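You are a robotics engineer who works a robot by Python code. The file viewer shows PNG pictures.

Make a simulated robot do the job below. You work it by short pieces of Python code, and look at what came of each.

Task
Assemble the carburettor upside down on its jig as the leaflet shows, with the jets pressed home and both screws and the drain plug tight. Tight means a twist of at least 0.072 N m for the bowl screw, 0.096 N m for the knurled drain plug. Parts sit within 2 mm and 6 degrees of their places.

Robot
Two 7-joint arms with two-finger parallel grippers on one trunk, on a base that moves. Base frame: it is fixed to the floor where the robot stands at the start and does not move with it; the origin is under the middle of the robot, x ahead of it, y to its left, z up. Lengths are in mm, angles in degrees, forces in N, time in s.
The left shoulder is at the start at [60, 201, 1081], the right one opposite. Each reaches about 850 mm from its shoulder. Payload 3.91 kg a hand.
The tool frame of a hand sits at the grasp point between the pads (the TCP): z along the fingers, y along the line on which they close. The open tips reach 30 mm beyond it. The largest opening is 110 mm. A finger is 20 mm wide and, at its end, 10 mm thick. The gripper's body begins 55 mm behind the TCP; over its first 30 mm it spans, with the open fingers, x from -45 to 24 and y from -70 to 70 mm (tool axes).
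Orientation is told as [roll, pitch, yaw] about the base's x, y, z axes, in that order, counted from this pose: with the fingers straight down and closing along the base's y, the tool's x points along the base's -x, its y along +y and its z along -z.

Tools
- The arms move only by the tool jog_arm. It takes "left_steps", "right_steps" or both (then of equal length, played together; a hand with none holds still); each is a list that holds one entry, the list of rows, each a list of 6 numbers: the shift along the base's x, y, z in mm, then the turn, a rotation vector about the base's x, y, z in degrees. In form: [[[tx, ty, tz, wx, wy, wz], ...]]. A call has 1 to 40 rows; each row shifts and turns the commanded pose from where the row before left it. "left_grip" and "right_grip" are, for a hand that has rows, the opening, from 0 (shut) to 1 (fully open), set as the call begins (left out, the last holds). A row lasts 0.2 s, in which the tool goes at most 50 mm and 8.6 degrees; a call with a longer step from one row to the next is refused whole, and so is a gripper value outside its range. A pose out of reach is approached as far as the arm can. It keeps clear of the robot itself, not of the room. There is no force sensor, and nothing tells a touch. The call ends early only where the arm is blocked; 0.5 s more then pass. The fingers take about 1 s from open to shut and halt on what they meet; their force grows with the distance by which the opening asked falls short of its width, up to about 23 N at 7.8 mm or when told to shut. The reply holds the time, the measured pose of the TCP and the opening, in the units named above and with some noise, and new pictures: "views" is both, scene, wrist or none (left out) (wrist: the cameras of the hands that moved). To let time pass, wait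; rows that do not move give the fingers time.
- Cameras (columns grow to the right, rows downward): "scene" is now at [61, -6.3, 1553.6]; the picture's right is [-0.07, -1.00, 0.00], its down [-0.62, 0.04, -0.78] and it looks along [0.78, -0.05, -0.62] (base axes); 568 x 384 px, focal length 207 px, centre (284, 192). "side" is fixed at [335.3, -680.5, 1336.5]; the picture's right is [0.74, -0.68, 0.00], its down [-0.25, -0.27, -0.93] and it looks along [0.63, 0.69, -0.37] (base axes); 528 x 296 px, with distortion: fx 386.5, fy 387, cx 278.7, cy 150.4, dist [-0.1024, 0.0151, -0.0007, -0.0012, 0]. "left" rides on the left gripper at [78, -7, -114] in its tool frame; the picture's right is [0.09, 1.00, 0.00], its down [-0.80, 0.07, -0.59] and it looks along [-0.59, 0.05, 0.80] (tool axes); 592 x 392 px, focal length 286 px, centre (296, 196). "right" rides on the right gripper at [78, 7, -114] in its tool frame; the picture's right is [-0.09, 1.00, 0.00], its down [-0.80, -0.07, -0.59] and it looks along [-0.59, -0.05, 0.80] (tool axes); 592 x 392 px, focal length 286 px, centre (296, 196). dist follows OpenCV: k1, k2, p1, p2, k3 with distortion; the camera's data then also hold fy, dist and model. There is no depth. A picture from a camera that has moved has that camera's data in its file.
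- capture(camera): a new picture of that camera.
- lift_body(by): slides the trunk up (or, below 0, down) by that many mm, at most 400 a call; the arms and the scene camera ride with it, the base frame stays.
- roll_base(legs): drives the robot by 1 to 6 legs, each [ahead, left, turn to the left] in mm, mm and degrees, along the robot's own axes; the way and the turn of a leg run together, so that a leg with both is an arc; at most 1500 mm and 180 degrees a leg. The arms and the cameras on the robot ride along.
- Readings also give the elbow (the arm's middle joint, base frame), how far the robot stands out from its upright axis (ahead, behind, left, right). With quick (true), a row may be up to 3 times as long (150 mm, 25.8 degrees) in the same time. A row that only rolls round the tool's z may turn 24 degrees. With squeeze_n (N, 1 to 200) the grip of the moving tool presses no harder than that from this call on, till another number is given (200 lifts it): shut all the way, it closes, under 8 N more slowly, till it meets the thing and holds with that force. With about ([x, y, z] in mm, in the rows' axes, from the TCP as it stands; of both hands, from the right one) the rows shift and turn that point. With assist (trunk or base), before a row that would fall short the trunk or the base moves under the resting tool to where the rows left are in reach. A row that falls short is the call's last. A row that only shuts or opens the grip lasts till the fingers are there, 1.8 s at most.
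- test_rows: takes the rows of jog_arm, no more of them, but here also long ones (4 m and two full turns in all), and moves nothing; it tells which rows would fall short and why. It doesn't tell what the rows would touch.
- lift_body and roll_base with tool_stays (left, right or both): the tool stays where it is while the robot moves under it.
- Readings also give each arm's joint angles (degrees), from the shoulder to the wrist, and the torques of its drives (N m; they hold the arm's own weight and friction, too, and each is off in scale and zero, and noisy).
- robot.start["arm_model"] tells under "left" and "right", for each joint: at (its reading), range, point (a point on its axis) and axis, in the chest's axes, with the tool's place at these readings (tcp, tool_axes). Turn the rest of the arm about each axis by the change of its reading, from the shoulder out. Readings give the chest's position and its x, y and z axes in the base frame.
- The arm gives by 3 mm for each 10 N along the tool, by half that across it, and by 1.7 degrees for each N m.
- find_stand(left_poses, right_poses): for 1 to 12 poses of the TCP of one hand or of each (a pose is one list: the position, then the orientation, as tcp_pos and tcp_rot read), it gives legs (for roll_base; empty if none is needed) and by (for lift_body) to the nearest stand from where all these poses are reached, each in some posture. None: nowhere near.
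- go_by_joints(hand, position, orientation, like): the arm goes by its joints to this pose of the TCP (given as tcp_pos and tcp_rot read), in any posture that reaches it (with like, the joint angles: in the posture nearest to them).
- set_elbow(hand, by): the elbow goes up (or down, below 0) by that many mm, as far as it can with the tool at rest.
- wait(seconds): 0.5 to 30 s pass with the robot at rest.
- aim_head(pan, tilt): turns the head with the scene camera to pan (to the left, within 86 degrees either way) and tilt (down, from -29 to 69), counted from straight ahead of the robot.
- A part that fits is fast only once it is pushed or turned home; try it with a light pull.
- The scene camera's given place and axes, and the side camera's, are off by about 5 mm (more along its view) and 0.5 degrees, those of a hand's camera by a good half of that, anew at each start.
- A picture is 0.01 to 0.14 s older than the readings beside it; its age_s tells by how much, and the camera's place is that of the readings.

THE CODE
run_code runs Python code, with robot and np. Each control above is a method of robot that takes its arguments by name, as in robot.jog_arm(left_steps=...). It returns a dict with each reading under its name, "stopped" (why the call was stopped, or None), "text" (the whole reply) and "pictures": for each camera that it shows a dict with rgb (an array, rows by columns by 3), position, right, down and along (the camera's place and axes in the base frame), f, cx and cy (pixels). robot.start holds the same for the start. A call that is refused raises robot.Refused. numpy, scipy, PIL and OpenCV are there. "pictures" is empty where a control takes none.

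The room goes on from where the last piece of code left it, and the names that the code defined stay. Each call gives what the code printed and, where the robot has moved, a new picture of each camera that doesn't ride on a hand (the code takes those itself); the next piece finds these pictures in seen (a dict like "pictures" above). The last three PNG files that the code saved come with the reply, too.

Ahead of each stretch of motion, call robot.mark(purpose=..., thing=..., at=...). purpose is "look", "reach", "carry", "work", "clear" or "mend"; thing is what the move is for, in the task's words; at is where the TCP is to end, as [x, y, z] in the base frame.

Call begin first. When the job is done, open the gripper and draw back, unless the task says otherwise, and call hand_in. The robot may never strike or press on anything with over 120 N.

Request:
begin()

```text
The code runs in /workdir/runs/start0.
t: 0.0
left_tcp_pos: [425.8, 132.0, 1203.7]
left_tcp_rot: [-0.1, 0.0, -0.1]
left_gripper_width: 110.0
left_joint angles: [-28.5, 16.4, -3.2, 80.9, -17.2, 91.5, 26.2]
left_joint torques: [-3.22, -5.25, 1.25, -8.59, -0.01, 0.02, 0.08]
left_elbow: [142.7, 271.7, 1402.7]
right_tcp_pos: [414.3, -161.7, 1221.6]
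right_tcp_rot: [0.0, 0.2, -0.1]
right_gripper_width: 110.0
right_joint angles: [-12.7, 13.2, 14.2, 80.3, -21.1, 95.9, 26.3]
right_joint torques: [-2.47, -7.66, 2.62, -5.45, -0.04, -0.03, -0.02]
right_elbow: [133.2, -297.6, 1395.0]
trunk travel left (down, up): [-525.0, 65.0]
robot x, y, heading: [-0.1, -2.1, 0.2]
stands out: [476.0, 287.0, 343.0, 375.0]
chest position: [1.0, 0.3, 1080.4]
chest axes: [[1.0, 0.0, -0.0016], [0.0, 1.0, 0.0001], [0.0016, -0.0001, 1.0]]
head pan, tilt: [-4.0, 38.5]
at 0 s; pictures: scene, side
```

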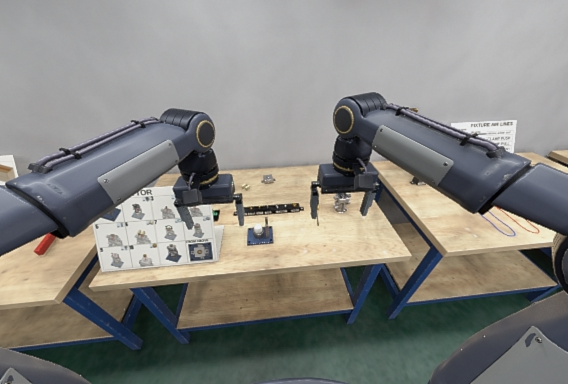

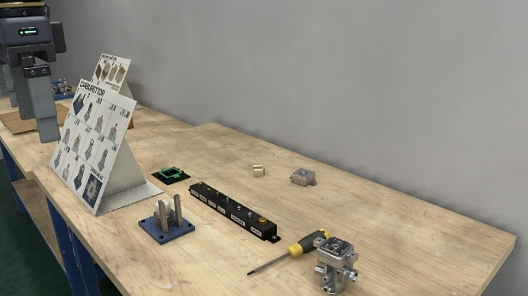

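```python
from PIL import Image
import cv2, json
print(robot.start.keys())
def save(p,name,scale=2,box=None):
    im=Image.fromarray(p['rgb'] if isinstance(p,dict) else p)
    if box: im=im.crop(box)
    im=im.resize((int(im.width*scale),int(im.height*scale)),Image.LANCZOS); im.save(name)
P={}
for c in ['left','right','scene','side']:
    r=robot.capture(camera=c)
    P[c]=r['pictures'][c]
    print(c,{k:v for k,v in P[c].items() if k!='rgb'})
save(P['left'],'l.png');save(P['right'],'r.png');save(P['scene'],'s.png',4,(80,150,430,310))
print(robot.start['arm_model'])
```

```text
dict_keys(['stopped', 'text', 't', 'left_tcp_pos', 'left_tcp_rot', 'left_gripper_width', 'left_joint angles', 'left_joint torques', 'left_elbow', 'right_tcp_pos', 'right_tcp_rot', 'right_gripper_width', 'right_joint angles', 'right_joint torques', 'right_elbow', 'trunk travel left (down, up)', 'robot x, y, heading', 'stands out', 'chest position', 'chest axes', 'head pan, tilt', 'pictures', 'arm_model'])
left {'position': array([ 347.5,  125.6, 1317.6]), 'right': array([-0.088 ,  0.9961, -0.0013]), 'down': array([0.8011, 0.0715, 0.5943]), 'along': array([ 0.5921,  0.0513, -0.8042]), 'f': 286.0, 'cx': 296.0, 'cy': 196.0, 'age_s': 0.023}
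right {'position': array([ 336.1, -154.6, 1335.6]), 'right': array([ 8.87e-02,  9.96e-01, -8.00e-04]), 'down': array([ 0.8023, -0.071 ,  0.5927]), 'along': array([ 0.5903, -0.0532, -0.8054]), 'f': 286.0, 'cx': 296.0, 'cy': 196.0, 'age_s': 0.044}
scene {'position': array([  61. ,   -6.3, 1553.6]), 'right': array([-0.0703, -0.9975,  0.    ]), 'down': array([-0.6224,  0.0438, -0.7815]), 'along': array([ 0.7795, -0.0549, -0.6239]), 'f': 206.9, 'cx': 284.0, 'cy': 192.0, 'age_s': 0.023}
side {'position': array([ 335.3, -680.5, 1336.5]), 'right': array([ 0.7377, -0.6751,  0.    ]), 'down': array([-0.2491, -0.2722, -0.9294]), 'along': array([ 0.6274,  0.6857, -0.369 ]), 'f': 386.5, 'cx': 278.7, 'cy': 150.4, 'fy': 387.0, 'dist': array([-0.1024,  0.0151, -0.0007, -0.0012,  0.    ]), 'model': 'radial', 'age_s': 0.065}
{'left': {'at': [-28.45, 16.37, -3.2, 80.92, -17.18, 91.46, 26.19], 'range': [[-129.0, 129.0], [-84.0, 118.0], [-147.0, 147.0], [2.0, 152.0], [-164.0, 164.0], [-115.0, 115.0], [-172.0, 172.0]], 'point': [[58.6, 146.3, -150.9], [58.3, 201.5, 0.3], [83.3, 222.1, 96.4], [141.6, 270.1, 320.6], [231.2, 226.1, 323.4], [421.5, 132.5, 329.3], [421.6, 132.5, 259.3]], 'axis': [[-0.0015, 0.343, 0.9393], [0.4769, 0.8259, -0.3008], [-0.2464, -0.2029, -0.9477], [0.429, 0.854, -0.2944], [-0.897, 0.4411, -0.0278], [0.4412, 0.8974, 0.0008], [-0.0024, 0.0003, 1.0]], 'slides': [False, False, False, False, False, False, False], 'tcp': [422.0, 132.4, 124.3], 'tool_axes': [[-1.0, -0.0001, -0.0024], [-0.0001, 1.0, -0.0003], [0.0024, -0.0003, -1.0]]}, 'right': {'at': [-12.74, 13.19, 14.15, 80.29, -21.12, 95.89, 26.32], 'range': [[-129.0, 129.0], [-84.0, 118.0], [-147.0, 147.0], [2.0, 152.0], [-164.0, 164.0], [-115.0, 115.0], [-172.0, 172.0]], 'point': [[58.6, -146.1, -150.9], [58.3, -201.3,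 0.3], [80.7, -230.3, 94.9], [133.1, -298.1, 315.4], [222.1, -254.2, 325.9], [411.3, -160.8, 348.0], [411.5, -160.8, 278.0]], 'axis': [[0.0015, 0.3428, -0.9394], [-0.221, 0.9163, 0.334], [0.2211, -0.2865, 0.9322], [-0.4466, 0.82, 0.3579], [0.8919, 0.4401, 0.1045], [-0.4424, 0.8968, -0.0004], [0.002, 0.0005, -1.0]], 'slides': [False, False, False, False, False, False, False], 'tcp': [411.7, -160.7, 143.0], 'tool_axes': [[-1.0, 0.0011, -0.002], [0.0011, 1.0, 0.0005], [0.002, 0.0005, -1.0]]}}
at 0 s; pictures: l.png, r.png, s.png
```

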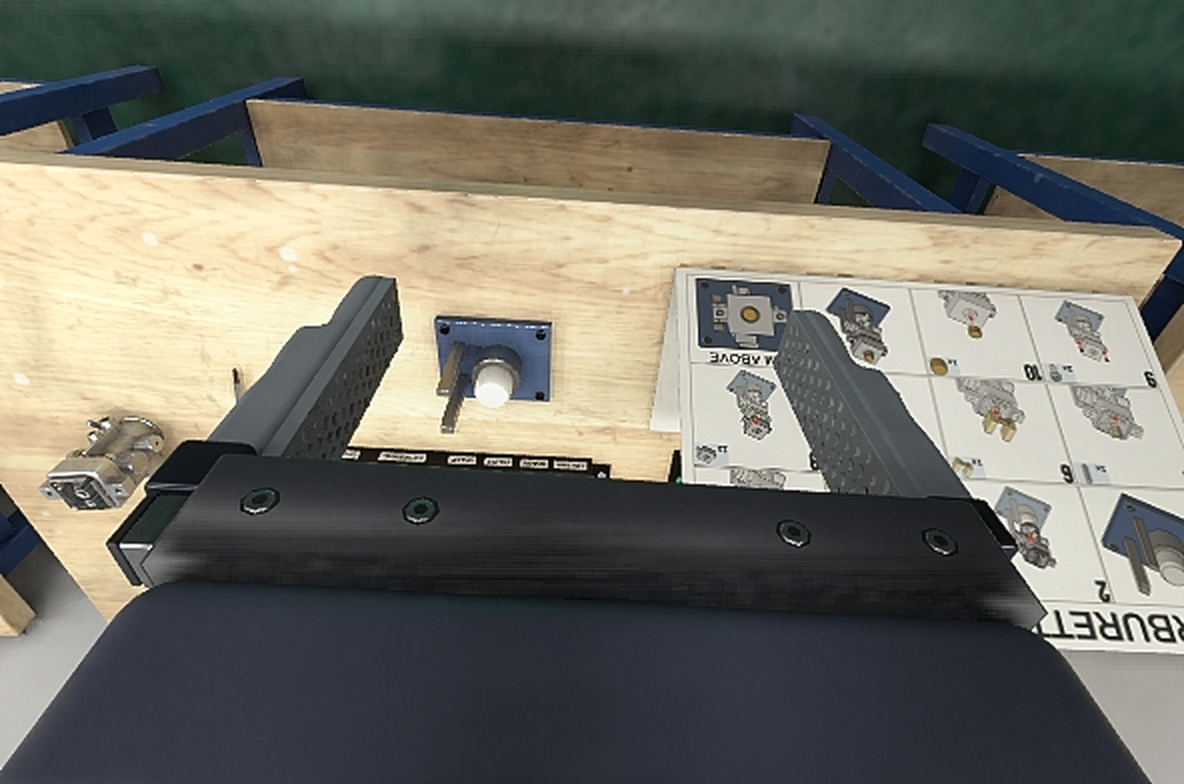

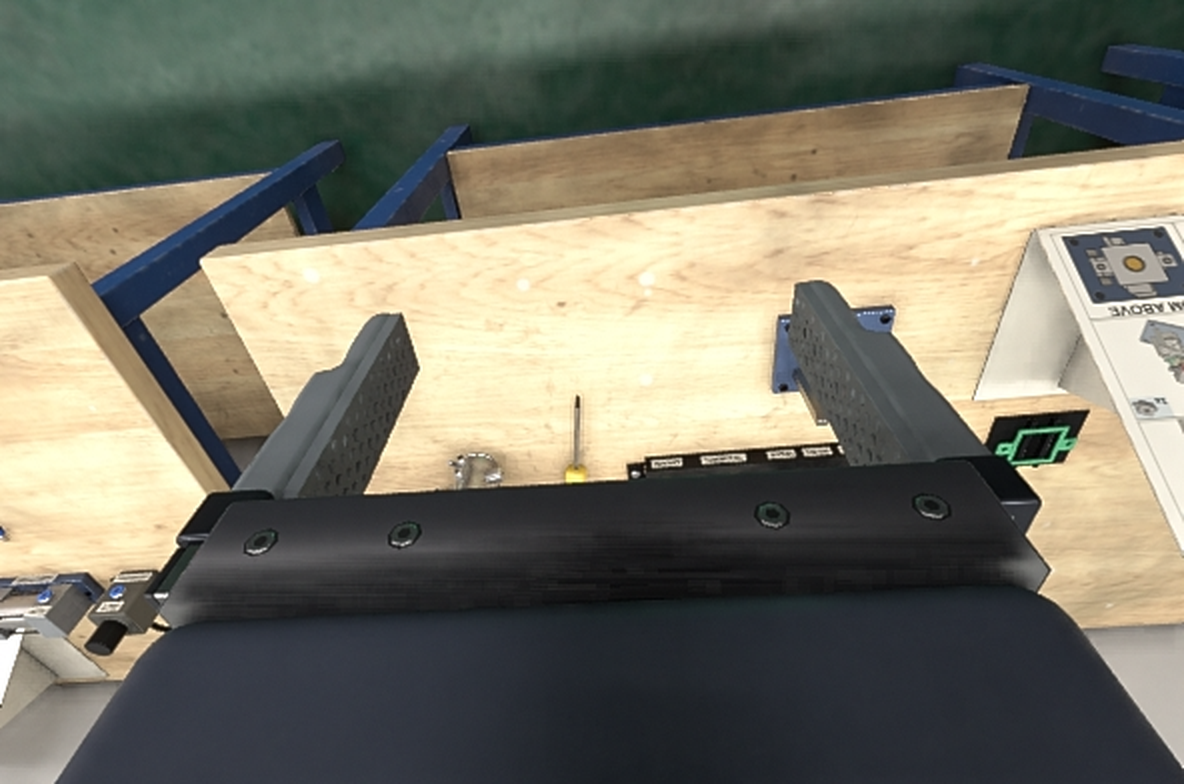

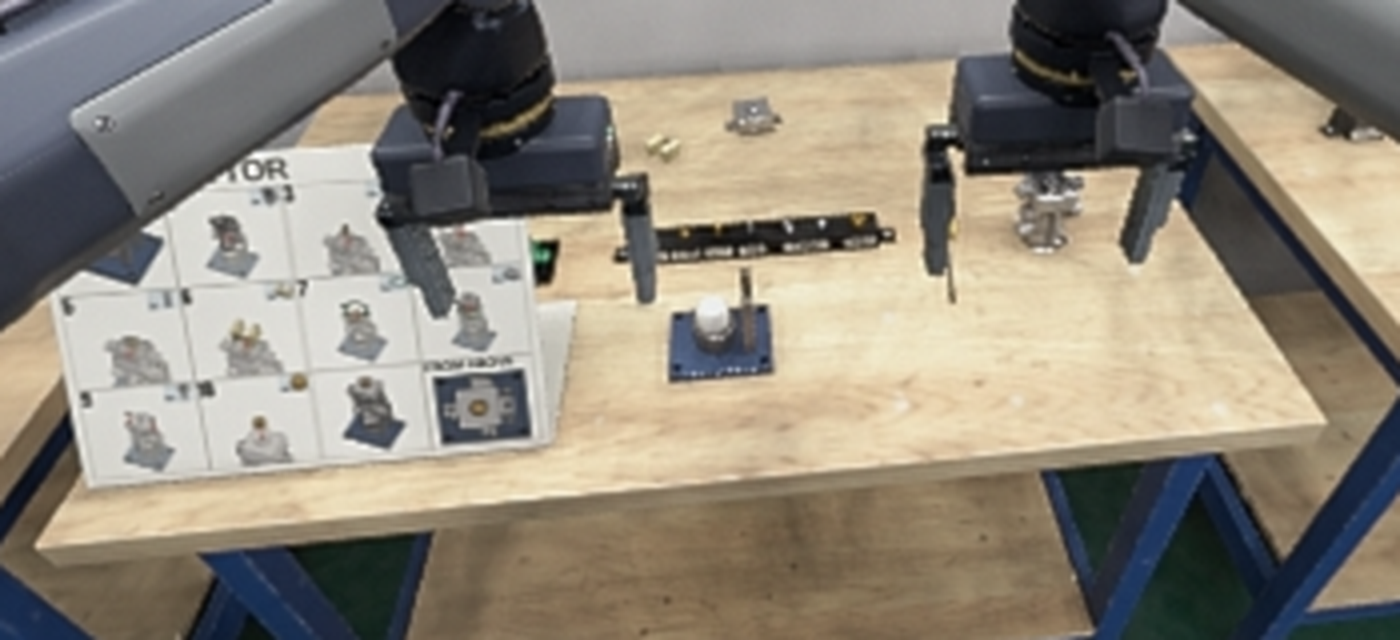

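```python
def ray(p,u,v):
    if 'dist' in p:
        K=np.array([[p['f'],0,p['cx']],[0,p['fy'],p['cy']],[0,0,1]])
        x,y=cv2.undistortPoints(np.array([[[u,v]]],float),K,np.array(p['dist']))[0,0]
    else:
        x=(u-p['cx'])/p['f'];y=(v-p['cy'])/p['f']
    d=p['along']+x*p['right']+y*p['down']
    return np.array(p['position'],float),d/np.linalg.norm(d)
def onz(p,u,v,z):
    o,d=ray(p,u,v); return o+d*(z-o[2])/d[2]
def tri(*obs):
    A=np.zeros((3,3));b=np.zeros(3);R=[]
    for p,u,v in obs:
        o,d=ray(p,u,v);M=np.eye(3)-np.outer(d,d);A+=M;b+=M@o;R.append((o,M))
    X=np.linalg.solve(A,b)
    return X,[round(float(np.linalg.norm(M@(X-o))),1) for o,M in R]
def proj(p,X):
    X=np.array(X,float)-p['position'];z=X@p['along'];x=X@p['right']/z;y=X@p['down']/z
    if 'dist' in p:
        k1,k2,p1,p2,k3=p['dist'];r2=x*x+y*y;s=1+k1*r2+k2*r2*r2
        x,y=x*s+2*p1*x*y+p2*(r2+2*x*x),y*s+p1*(r2+2*y*y)+2*p2*x*y
        return np.array([p['cx']+p['f']*x,p['cy']+p['fy']*y])
    return np.array([p['cx']+p['f']*x,p['cy']+p['f']*y])
np.set_printoptions(precision=1,suppress=True)
save(P['side'],'a.png',4,(130,140,400,296))
im=Image.fromarray(P['left']['rgb']).crop((320,120,592,340)).rotate(180).resize((272*5,220*5),Image.LANCZOS);im.save('b.png')
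save(P['side'],'c.png',6,(30,40,200,230))
# jig plate corners
print(tri((P['left'],275.5,161),(P['scene'],247.5,244),(P['right'],446,155)))
print(tri((P['left'],217.5,159),(P['scene'],273,243),(P['right'],389,159)))
print(tri((P['left'],118,184.5),(P['scene'],318,225),(P['right'],288.5,198),(P['side'],247,274)))
```

```text
(array([622.2, 110.4, 837. ]), [0.8, 4.9, 5.4])
(array([623.9,   1.5, 835.6]), [4.1, 7.2, 4.1])
(array([ 694.5, -202.6,  847. ]), [4.1, 4.2, 2.9, 3.6])
at 0 s; pictures: a.png, b.png, c.png
```

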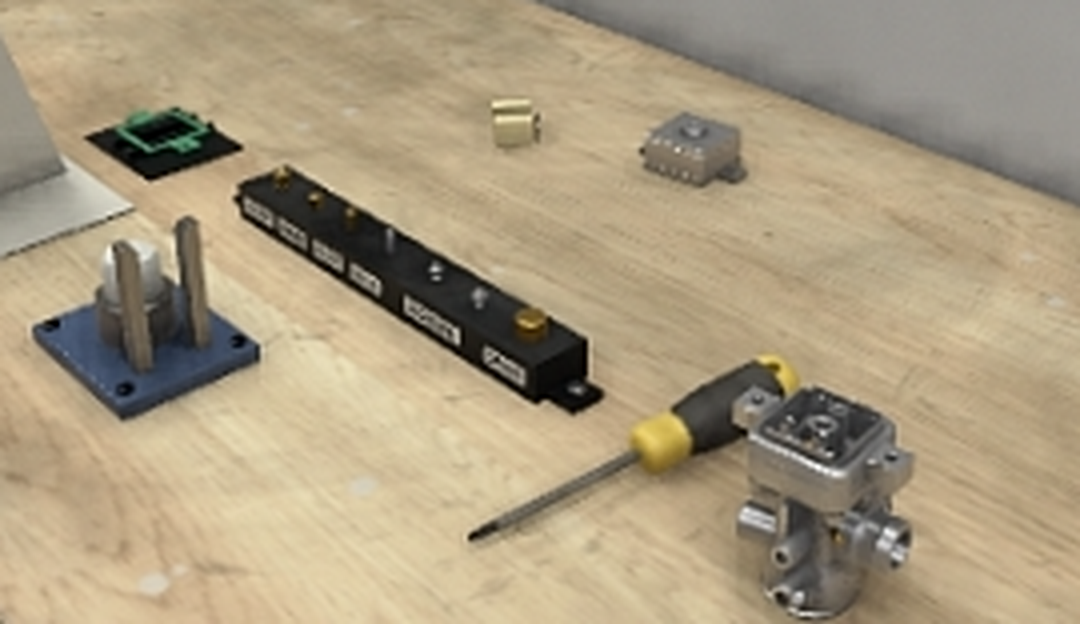

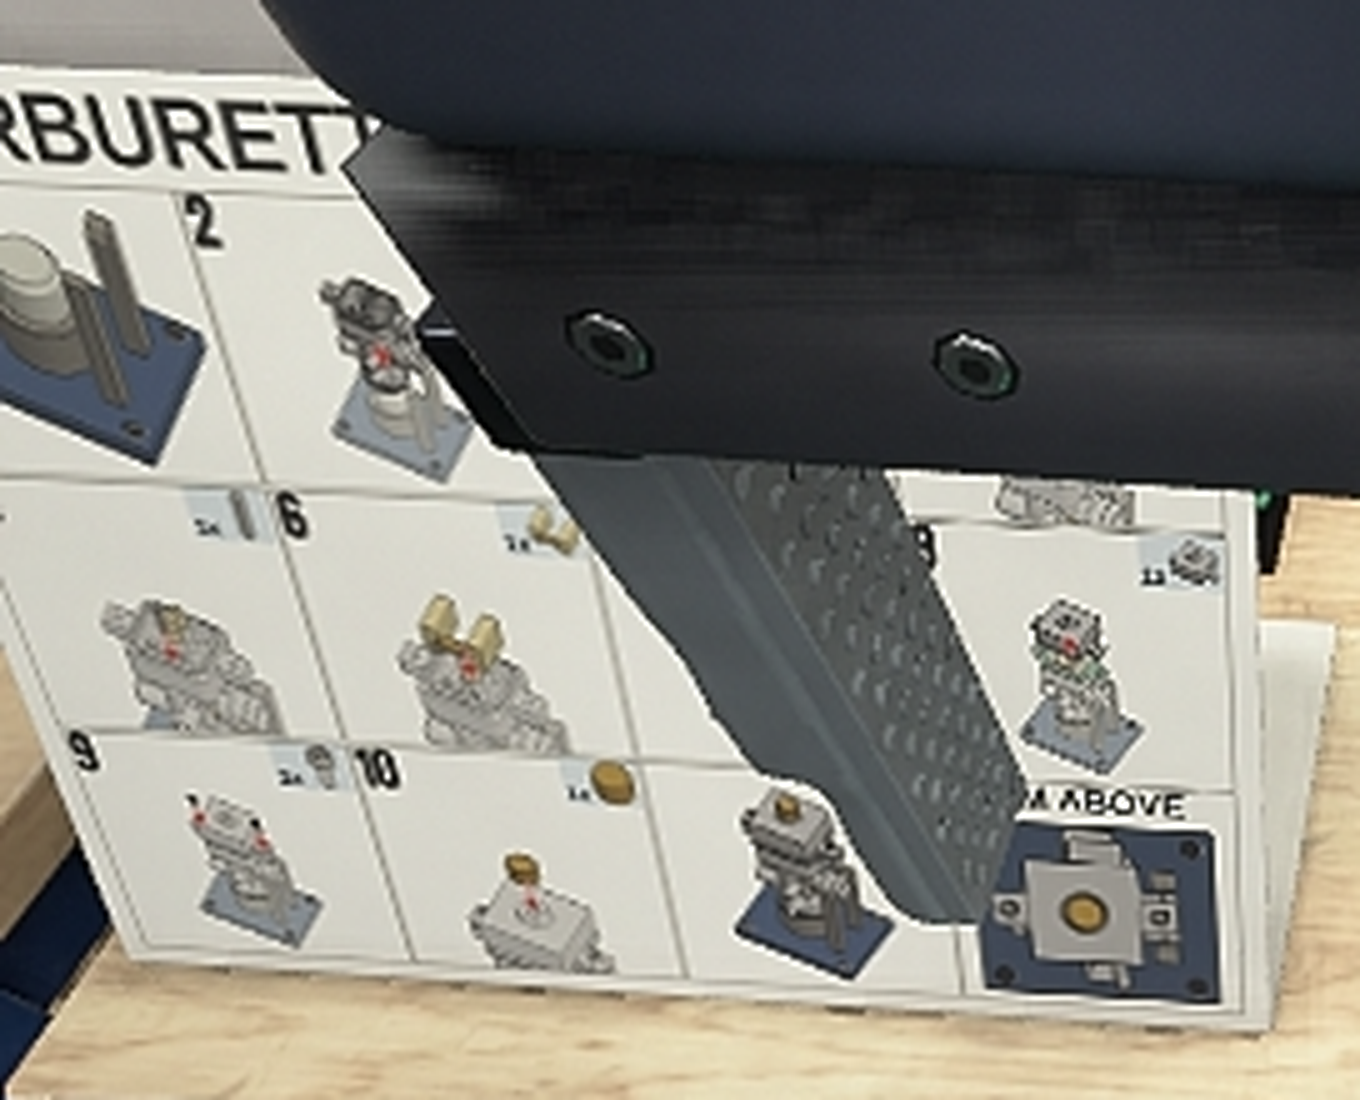

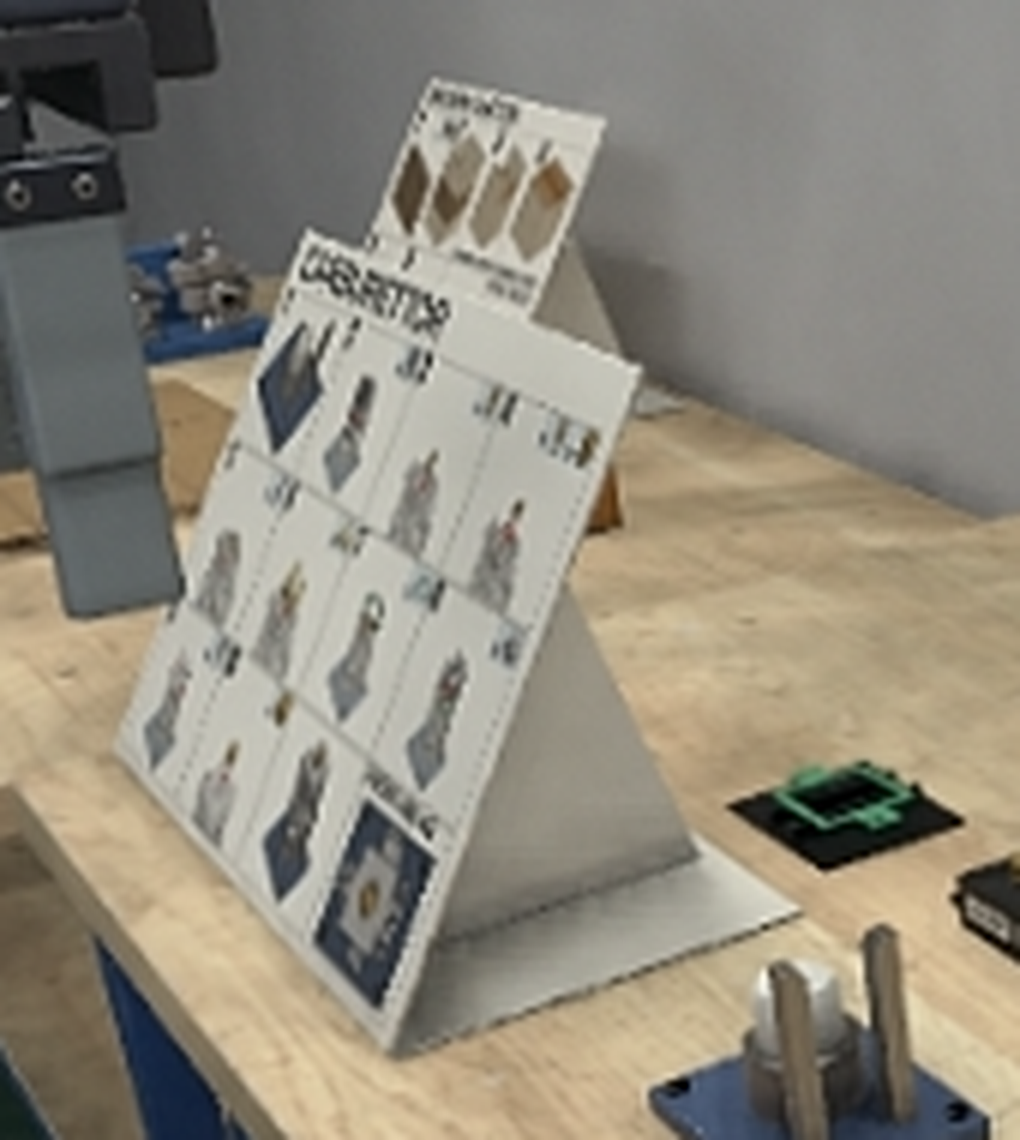

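```python
S=P['side'];C=P['scene']
def sA(x,y): return (130+x/4-.5,140+y/4-.5)
def cS(x,y): return (80+x/4-.5,150+y/4-.5)
pts={'jig post top':(sA(130,250),cS(712,308)),'float':(sA(516,122),cS(662,146)),'bowl':(sA(693,130),cS(752,110)),'plug':(sA(531,318),cS(858,217)),
'body top':(sA(822,425),cS(1050,176)),'tip':(sA(472,540),cS(953,300)),'jig fr':(sA(123,405),cS(772,368)),'jig fl':(sA(33,328),cS(669,376)),'leafletBR':((30+388/6,40+1055/6),cS(538,447)),'leafletBL':((30+115/6,40+745/6),cS(88,487)),'leafletTL':((30+306/6,40+230/6),(80+60/4,150+165/4))}
for k,(a,b) in pts.items(): print(k,tri((S,*a),(C,*b)))
for k,b in {'bench FR':(1325,422),'bench FL':(40,548),'bench BR':(1165,55),'bench BL':(325,97),'rackL':(620,258),'rackR':(893,236),'gasket':(545,260)}.items(): print(k,onz(C,*cS(*b),832))
print('leaflet TR',onz(S,30+640/6,40+368/6,1050),onz(S,30+640/6,40+368/6,1100))
print(tri((S,30+640/6,40+368/6),(P['right'],560,262)))
print(robot.start['text'])
```

```text
jig post top (array([654.1,  63.1, 904.5]), [2.8, 2.8])
float (array([1010.6,  148.2,  849.1]), [0.2, 0.2])
bowl (array([1069.2,   19.7,  866.4]), [1.4, 1.4])
plug (array([ 809.6, -108.1,  877.6]), [0.4, 0.4])
body top (array([ 792. , -331.5,  937.1]), [5.5, 5.5])
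tip (array([ 691. , -205. ,  849.1]), [1.8, 1.8])
jig fr (array([613.2,   3.4, 850.4]), [1.5, 1.5])
jig fl (array([609.3, 110.3, 850.9]), [0.9, 0.9])
leafletBR (array([546.3, 235.8, 833.6]), [1.3, 1.3])
leafletBL (array([531.2, 645. , 842.9]), [5.0, 5.0])
leafletTL (array([ 672. ,  610.2, 1108.7]), [3.0, 3.0])
bench FR [ 518.9 -552.7  832. ]
bench FL [474.  657.9 832. ]
bench BR [1232.4 -677.4  832. ]
bench BL [1200.4  689.9  832. ]
rackL [806.2 186.  832. ]
rackR [ 821.8 -155.4  832. ]
gasket [809.2 277.6 832. ]
leaflet TR [ 776.7  435.8 1050. ] [ 699.7  241.  1100. ]
(array([ 649.8,  144.2, 1112.2]), [17.1, 17.1])
t: 0.0
left_tcp_pos: [425.8, 132.0, 1203.7]
left_tcp_rot: [-0.1, 0.0, -0.1]
left_gripper_width: 110.0
left_joint angles: [-28.5, 16.4, -3.2, 80.9, -17.2, 91.5, 26.2]
left_joint torques: [-3.22, -5.25, 1.25, -8.59, -0.01, 0.02, 0.08]
left_elbow: [142.7, 271.7, 1402.7]
right_tcp_pos: [414.3, -161.7, 1221.6]
right_tcp_rot: [0.0, 0.2, -0.1]
right_gripper_width: 110.0
right_joint angles: [-12.7, 13.2, 14.2, 80.3, -21.1, 95.9, 26.3]
right_joint torques: [-2.47, -7.66, 2.62, -5.45, -0.04, -0.03, -0.02]
right_elbow: [133.2, -297.6, 1395.0]
trunk travel left (down, up): [-525.0, 65.0]
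robot x, y, heading: [-0.1, -2.1, 0.2]
stands out: [476.0, 287.0, 343.0, 375.0]
chest position: [1.0, 0.3, 1080.4]
chest axes: [[1.0, 0.0, -0.0016], [0.0, 1.0, 0.0001], [0.0016, -0.0001, 1.0]]
head pan, tilt: [-4.0, 38.5]
at 0 s; pictures: none, as the robot has not moved
```

```python
from scipy.spatial.transform import Rotation as Rot, Slerp
import pickle,time
R0=np.diag([-1.,1,-1])
def RR(e): return Rot.from_euler('xyz',e,degrees=True).as_matrix()@R0
def EE(R): return Rot.from_matrix(R@R0).as_euler('xyz',degrees=True)
last=robot.start
cmd={h:[np.array(last[h+'_tcp_pos'],float),RR(last[h+'_tcp_rot'])] for h in('left','right')}
def resync(r,hands=('left','right')):
    for h in hands: cmd[h]=[np.array(r[h+'_tcp_pos'],float),RR(r[h+'_tcp_rot'])]
def show(r,hands=('left','right')):
    for h in hands: print(h,np.array(r[h+'_tcp_pos']),np.array(r[h+'_tcp_rot']),'w',r[h+'_gripper_width'],'q',np.array(r[h+'_joint angles']),'elb',r[h+'_elbow'])
    print('t',r['t'],'stopped',r['stopped'],'chest',r['chest position'],'base',r['robot x, y, heading'])
def dense(h,wps,blend=25):
    # wps: list of (pos, euler or matrix or None); corners rounded
    p,R=cmd[h];Ps=[p];Rs=[R]
    for w in wps:
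        Ps.append(np.array(w[0],float) if w[0] is not None else Ps[-1])
        e=w[1] if len(w)>1 else None
        Rs.append(Rs[-1] if e is None else (np.array(e) if np.ndim(e)==2 else RR(e)))
    L=[max(np.linalg.norm(Ps[i+1]-Ps[i]),np.degrees(Rot.from_matrix(Rs[i+1]@Rs[i].T).magnitude())*5.5,1e-3) for i in range(len(wps))]
    s=np.r_[0,np.cumsum(L)];Ps=np.array(Ps);sl=Slerp(s,Rot.from_matrix(Rs))
    def pos(t):
        for i in range(1,len(s)-1):
            b=min(blend,L[i-1]*.45,L[i]*.45)
            if abs(t-s[i])<b:
                u=(t-s[i]+b)/(2*b);A=Ps[i]+(Ps[i-1]-Ps[i])*b/L[i-1];B=Ps[i]+(Ps[i+1]-Ps[i])*b/L[i]
                return (1-u)**2*A+2*u*(1-u)*Ps[i]+u*u*B
        return np.array([np.interp(t,s,Ps[:,k]) for k in range(3)])
    return s[-1],pos,lambda t:sl(min(max(t,0),s[-1])).as_matrix()
def prof(L,v,n=None):
    if n is None: n=max(1,int(np.ceil(L/v+(1.6 if L>1.5*v else 0))))
    w=np.ones(n)
    if n>=3: w[0]=.55;w[-1]=.4
    if n>=5: w[1]=.9;w[-2]=.75
    return np.r_[0,np.cumsum(w)]/w.sum()*L
def mkrows(h,wps,v=42,n=None,blend=25):
    L,pos,rot=dense(h,wps,blend);ts=prof(L,v,n);rows=[]
    for a,b in zip(ts[:-1],ts[1:]):
        rows.append([float(x) for x in np.r_[pos(b)-pos(a),Rot.from_matrix(rot(b)@rot(a).T).as_rotvec(degrees=True)]])
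    return rows,[pos(L),rot(L)]
def plan(left=None,right=None,v=42,blend=25):
    W={h:w for h,w in(('left',left),('right',right)) if w}
    n=max(len(mkrows(h,w,v,blend=blend)[0]) for h,w in W.items())
    return {h:mkrows(h,w,v,n,blend) for h,w in W.items()}
def test(left=None,right=None,v=42):
    pl=plan(left,right,v);r=robot.test_rows(**{h+'_steps':[x[0]] for h,x in pl.items()});print(r['text']);return r
def go(left=None,right=None,v=42,lg=None,rg=None,blend=25,quiet=False,**kw):
    global last
    pl=plan(left,right,v,blend);a={h+'_steps':[x[0]] for h,x in pl.items()}
    if lg is not None:a['left_grip']=lg/110
    if rg is not None:a['right_grip']=rg/110
    r=robot.jog_arm(**a,**kw);last=r
    for h,x in pl.items(): cmd[h]=x[1]
    if r['stopped']: print('STOPPED',r['text']);resync(r,pl.keys())
    if not quiet:
        show(r,pl.keys())
        for h in pl: print(' err',np.array(r[h+'_tcp_pos'])-cmd[h][0])
    return r
LOG={}
def cap(c,name=None,n=4):
    ps=[robot.capture(camera=c)['pictures'][c] for i in range(n)]
    p=dict(ps[-1]);p['rgb']=np.mean([q['rgb'].astype(float) for q in ps],0).round().astype(np.uint8)
    for k in('position','right','down','along'): p[k]=np.mean([q[k] for q in ps],0)
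    if name: LOG[name]=p
    return p
from PIL import ImageDraw
def view(p,name,box=None,s=None,flip=True,grid=True,marks=None,gamma=1):
    # crop with ticks in original pixel coordinates
    H,W=p['rgb'].shape[:2];box=box or (0,0,W,H);box=[int(round(b)) for b in box]
    s=s or max(1,int(min(1300/(box[2]-box[0]),1000/(box[3]-box[1]))))
    a=p['rgb'] if gamma==1 else (255*(p['rgb']/255.)**gamma).astype(np.uint8)
    im=Image.fromarray(a).crop(box);im=im.resize((im.width*s,im.height*s),Image.BICUBIC)
    if flip: im=im.rotate(180)
    d=ImageDraw.Draw(im)
    def T(u,v):
        x=(u-box[0]+.5)*s;y=(v-box[1]+.5)*s
        return (im.width-x,im.height-y) if flip else (x,y)
    if grid:
        st=5 if s>=12 else 10 if s>=5 else 20 if s>=3 else 50
        for u in range(-(-box[0]//st)*st,box[2],st):
            x,_=T(u,0);d.line([x,0,x,8],fill=(255,0,0));d.text((x+2,8),str(u),fill=(255,0,0))
        for v in range(-(-box[1]//st)*st,box[3],st):
            _,y=T(0,v);d.line([0,y,8,y],fill=(255,0,0));d.text((10,y-5),str(v),fill=(255,0,0))
    for m in (marks if marks is not None else []):
        x,y=T(*(proj(p,m) if len(m)==3 else m));d.line([x-4,y,x+4,y],fill=(255,0,255));d.line([x,y-4,x,y+4],fill=(255,0,255))
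    im.save(name)
LOG.update({'0'+k:v for k,v in P.items()})
tgt=[(np.array([540,430,1065.]),[0,-40,0])]
test(left=[([450,300,1170],[0,-20,0])]+tgt)
robot.mark(purpose='look',thing='leaflet',at=[540,430,1065])
r=go(left=[([450,300,1170],[0,-20,0])]+tgt,blend=80)
p=cap('left','leaf1');view(p,'a.png',(0,0,592,270),s=3,grid=False)
```

```text
every row is in reach
left [ 538.1  430.6 1065.2] [  0.2 -39.9  -0.2] w 110.0 q [ 15.5  15.9 -12.2  95.6  13.5  25.3 -43.3] elb [150.6, 337.0, 1379.7]
t 3.2 stopped None chest [1.4, 0.9, 1081.6] base [-0.1, -2.1, 0.2]
 err [-1.9  0.6  0.2]
at 3 s; pictures: scene, side, a.png
```

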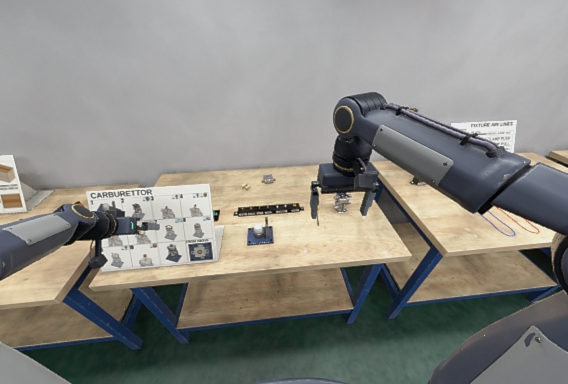

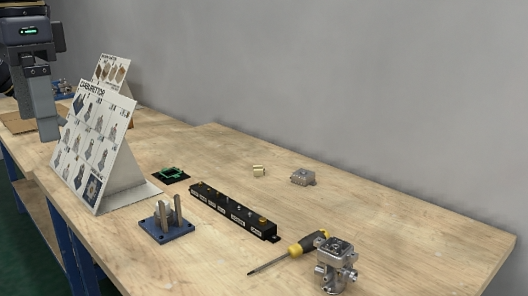

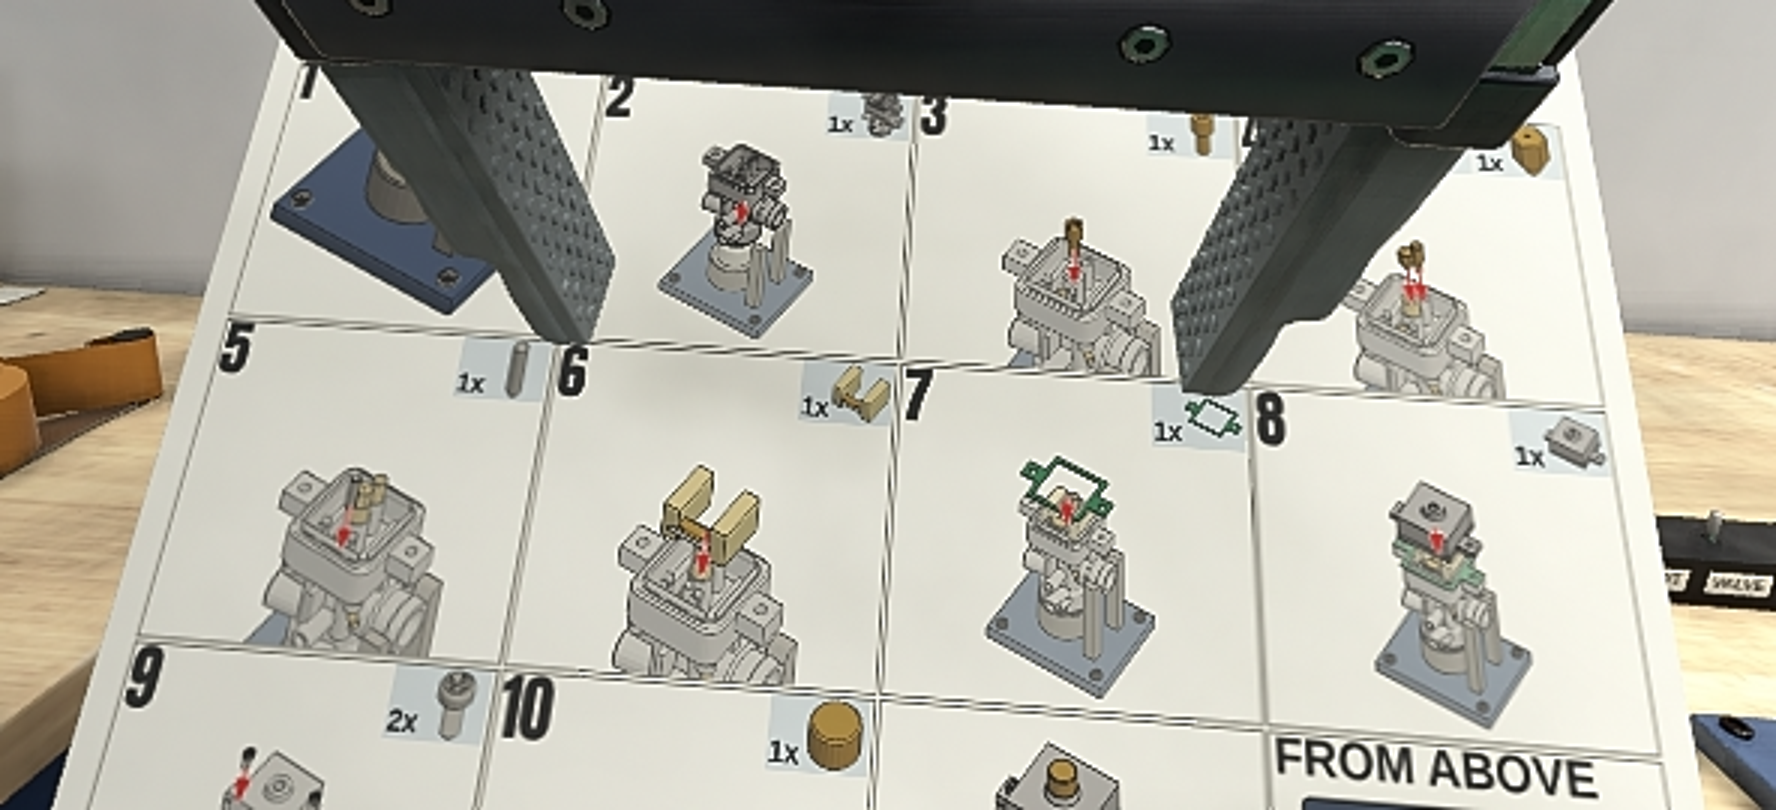

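```python
p=cap('left','leaf1',n=10)
view(p,'a.png',(60,135,300,245),s=7,grid=False)
view(p,'b.png',(290,35,520,165),s=7,grid=False)
view(p,'c.png',(50,20,300,145),s=7,grid=False)
```

```text
at 3 s; pictures: a.png, b.png, c.png
```

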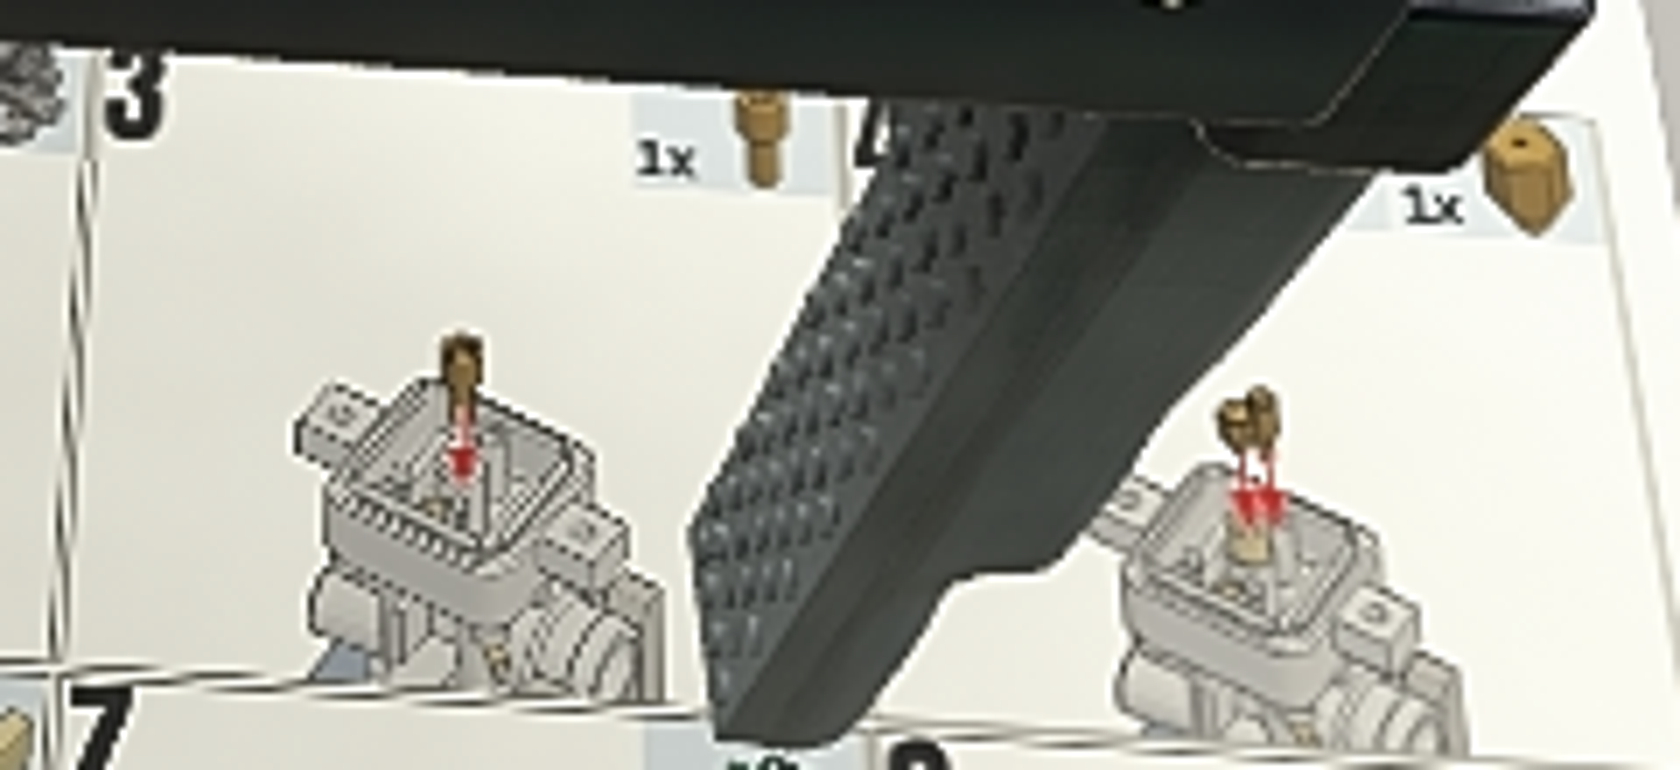

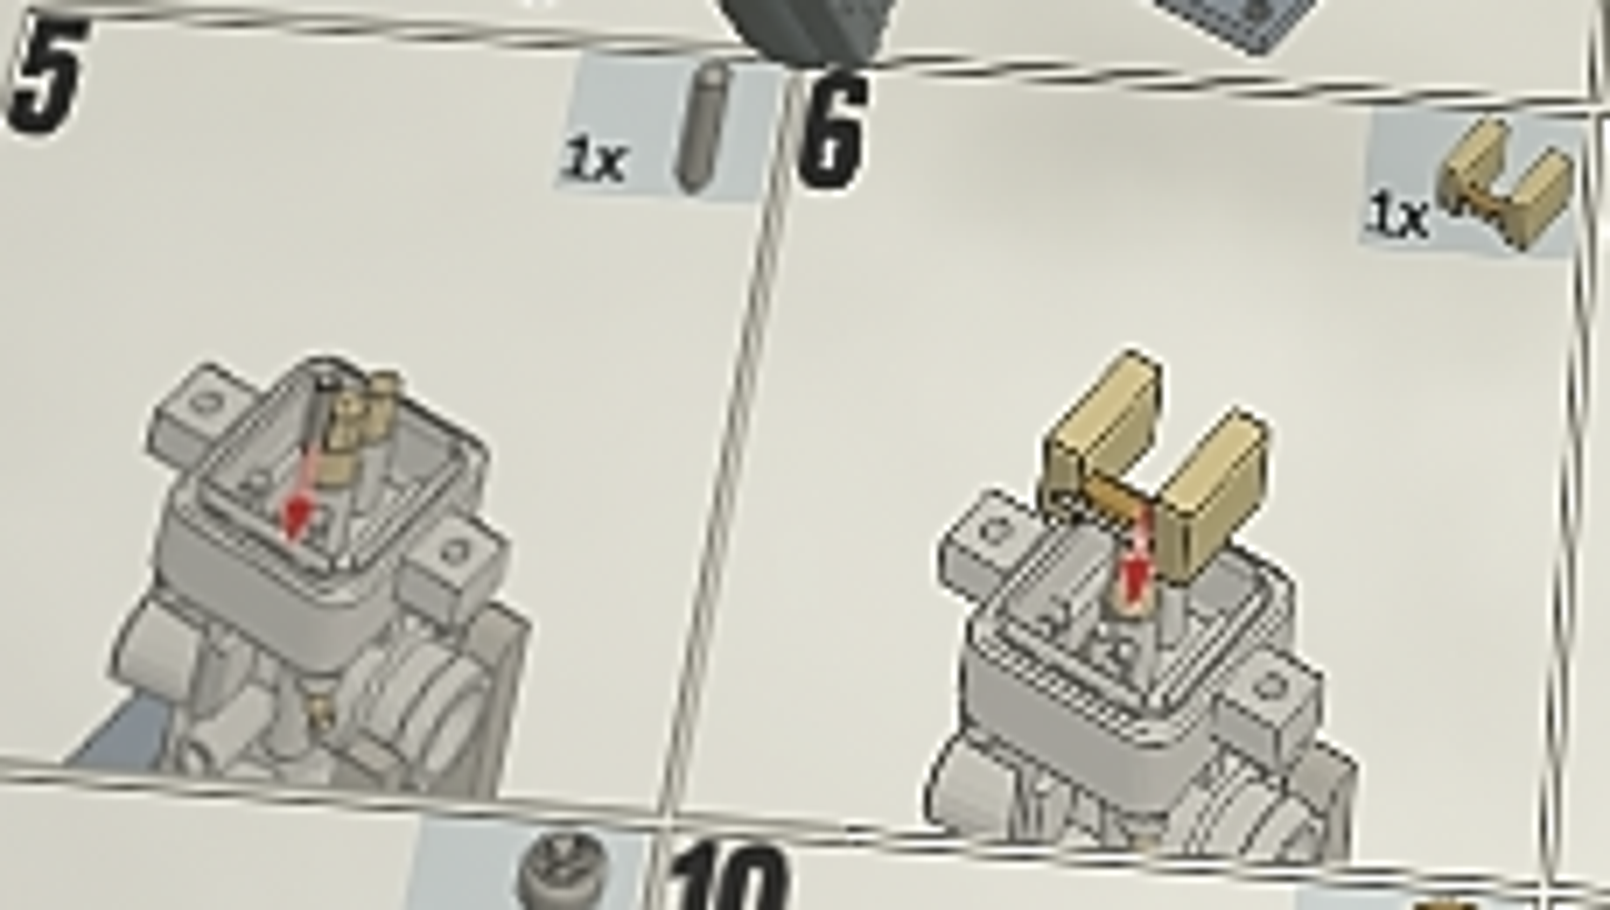

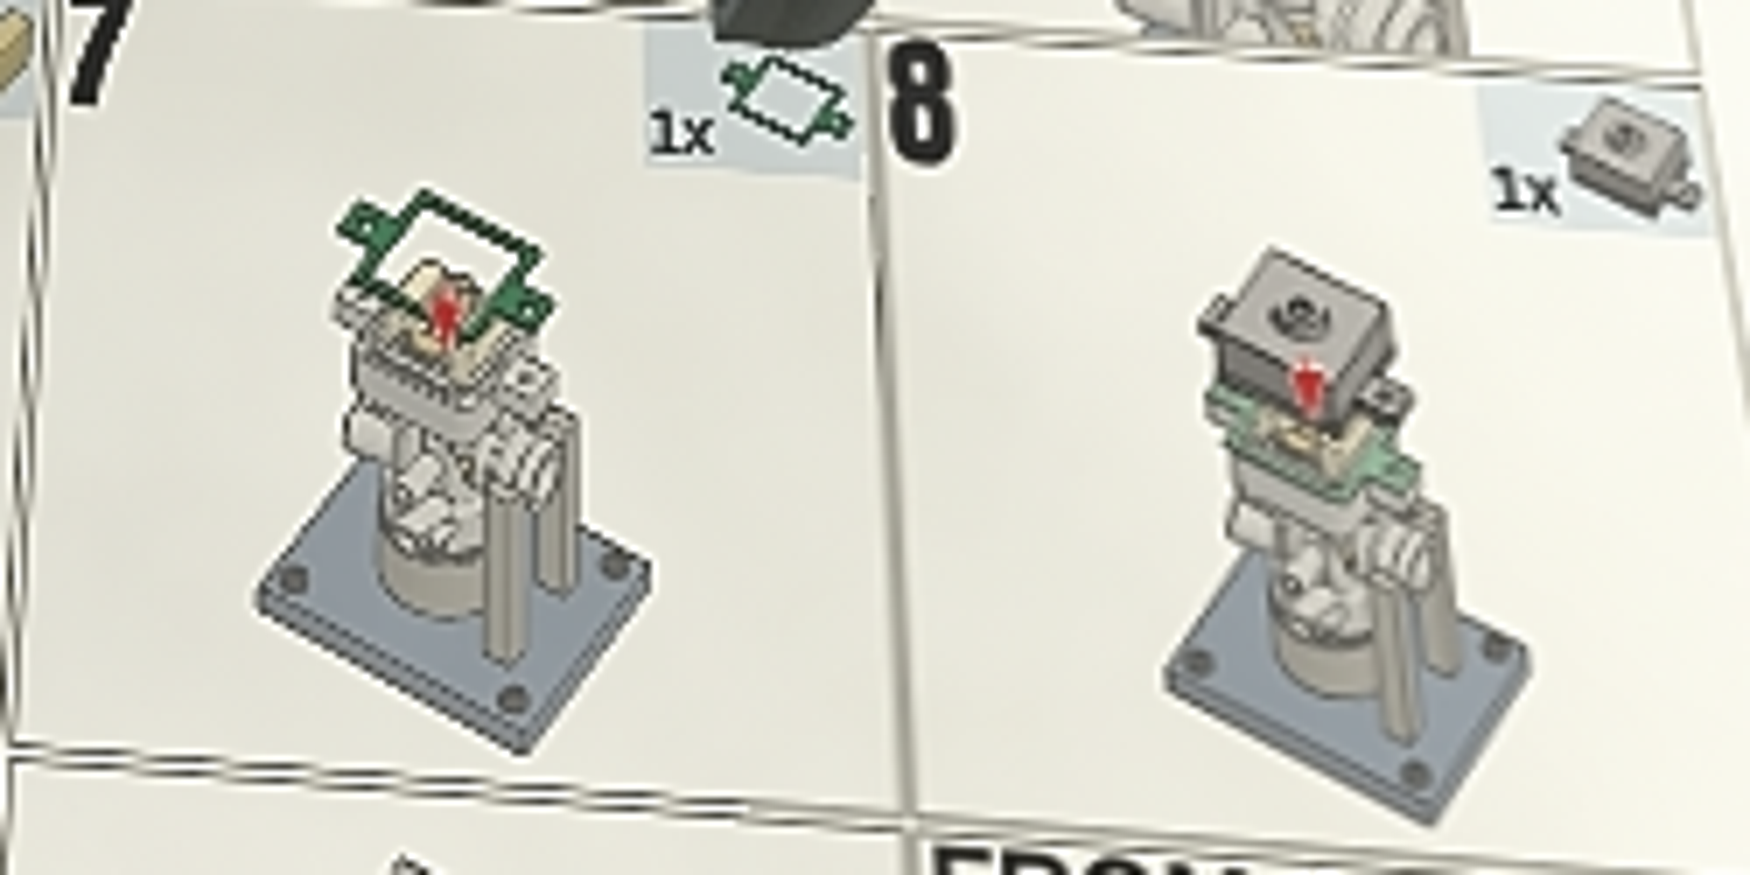

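```python
C=seen['scene'];L0=P['left'];R0c=P['right']
view(C,'a.png',(60,220,440,384),s=4,flip=False)
print(tri((L0,124,50),(C,352,309),(R0c,224,76)))
print(tri((L0,415,71),(C,178,327),(R0c,514,43)))
for poses in [dict(right_poses=[[1069,20,880,0,0,0],[665,60,1000,0,0,0],[792,-331,950,0,0,0]]),dict(left_poses=[[1010,148,880,0,0,0],[809,277,880,0,0,0],[665,60,1000,0,0,0]]),dict(right_poses=[[1050,20,880,0,-30,0],[665,60,1000,0,0,0],[792,-331,950,0,0,0]])]:
    print(robot.find_stand(**poses)['text'])
```

```text
(array([ 580.1, -455.4,  207.4]), [5.8, 8.5, 8.2])
(array([555.6, 574. , 219. ]), [3.8, 14.2, 11.5])
legs: None
by: None
legs: [[225.0, 150.0, 0.0], [0.0, 0.0, -90.0]]
by: 0.0
legs: [[225.0, -75.0, 0.0], [0.0, 0.0, 90.0]]
by: 0.0
at 3 s; pictures: scene, side, a.png
```

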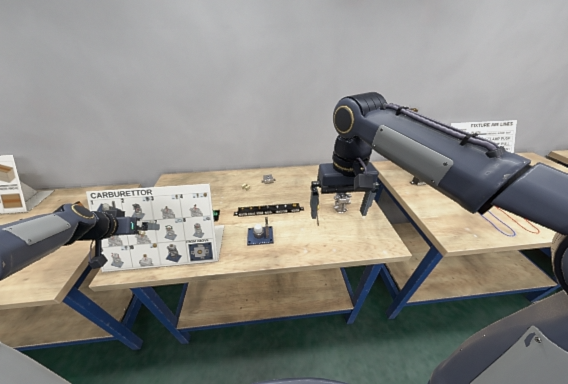

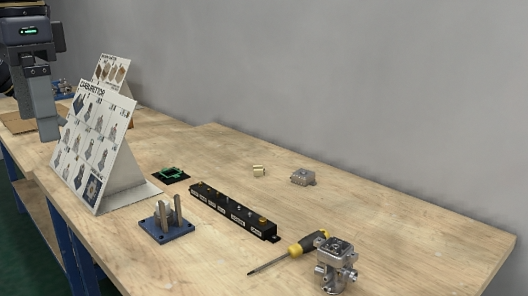

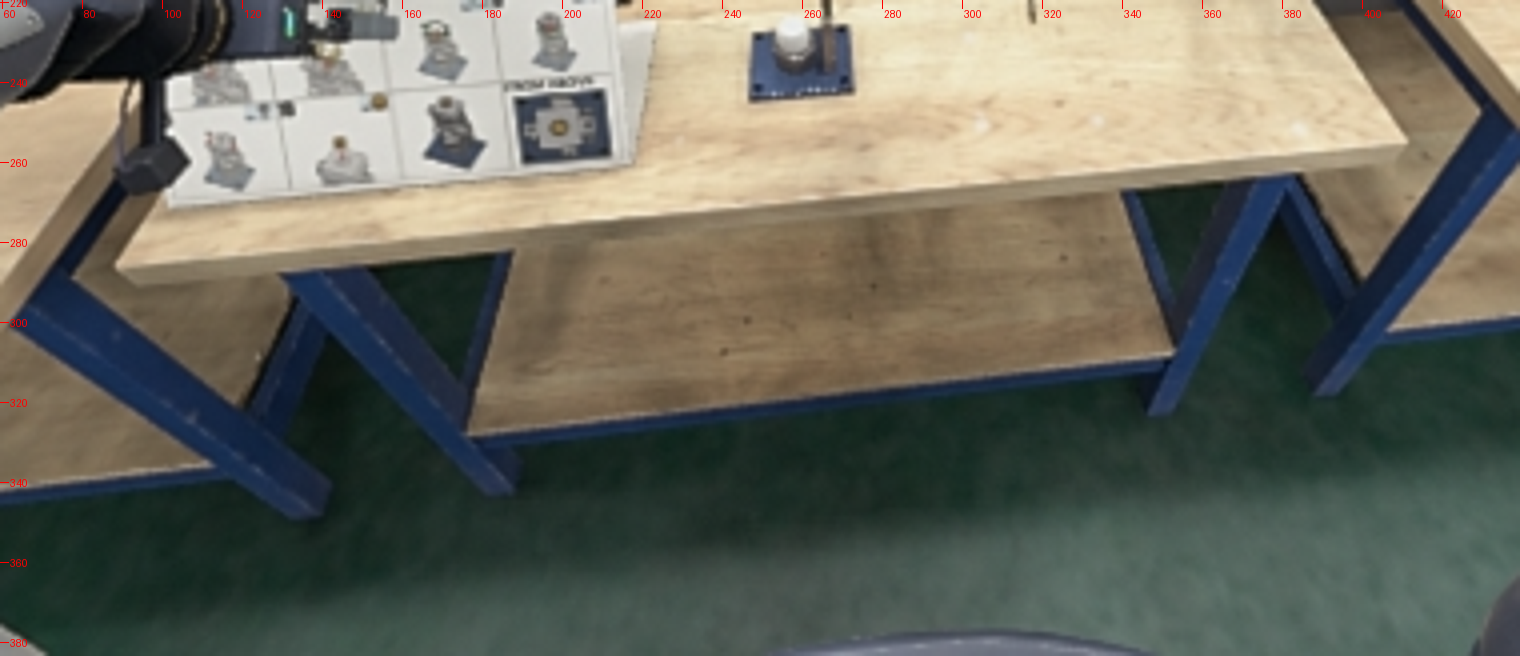

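```python
for x in (820,860,900,930,960):
    r=robot.find_stand(left_poses=[[x,200,880,0,0,0]],right_poses=[[x,-200,880,0,0,0]]);print(x,r['legs'],r['by'])
for t in (30,40,50,60):
    r=robot.find_stand(left_poses=[[1069-30*np.sin(np.radians(t)),20,880,0,-t,0],[665,60,1000,0,0,0]],right_poses=[[792,-331,950,0,0,0],[665,60,1000,0,0,0]]);print(t,r['legs'],r['by'])
AM=robot.start['arm_model']
def fk(h,q,chest):
    m=AM[h];T=np.eye(4);pts=[]
    for i in range(7):
        a=np.array(m['axis'][i]);a=a/np.linalg.norm(a);p=np.array(m['point'][i]);pts.append((T@np.r_[p,1])[:3])
        Rm=Rot.from_rotvec(a*np.radians(q[i]-m['at'][i])).as_matrix();M=np.eye(4);M[:3,:3]=Rm;M[:3,3]=p-Rm@p;T=T@M
    cp,cR=chest
    return cp+cR@(T@np.r_[m['tcp'],1])[:3],cR@T[:3,:3]@np.array(m['tool_axes']).T,[cp+cR@x for x in pts]
def chest(r): return np.array(r['chest position']),np.array(r['chest axes']).T
print(fk('left',last['left_joint angles'],chest(last))[0],last['left_tcp_pos'])
m=AM['left'];pp=np.array(m['point']);print(np.linalg.norm(pp[3]-pp[1]),np.linalg.norm(pp[5]-pp[3]))
for q4 in (2,10,20,30):
    q=list(m['at']);q[3]=q4;pts=fk('left',q,chest(last))[2];print(q4,np.linalg.norm(pts[5]-pts[1]))
```

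```text
820 [[225.0, 0.0, 0.0]] 0.0
860 [[225.0, 0.0, 0.0]] 0.0
900 [[225.0, 0.0, 0.0]] 0.0
930 None None
960 None None
30 [[225.0, -150.0, 0.0], [0.0, 0.0, -15.0]] 0.0
40 [[225.0, 0.0, 0.0], [0.0, 0.0, -15.0]] 0.0
50 [[225.0, -75.0, 0.0]] 0.0
60 [[225.0, -75.0, 0.0]] 0.0
[ 536.5  429.7 1068.1] [538.1, 430.6, 1065.2]
337.98955605166265 312.0151598881054
2 649.9078759110793
10 647.5416135804545
20 640.1574307196465
30 627.9095440241855
at 3 s; pictures: scene, side
```

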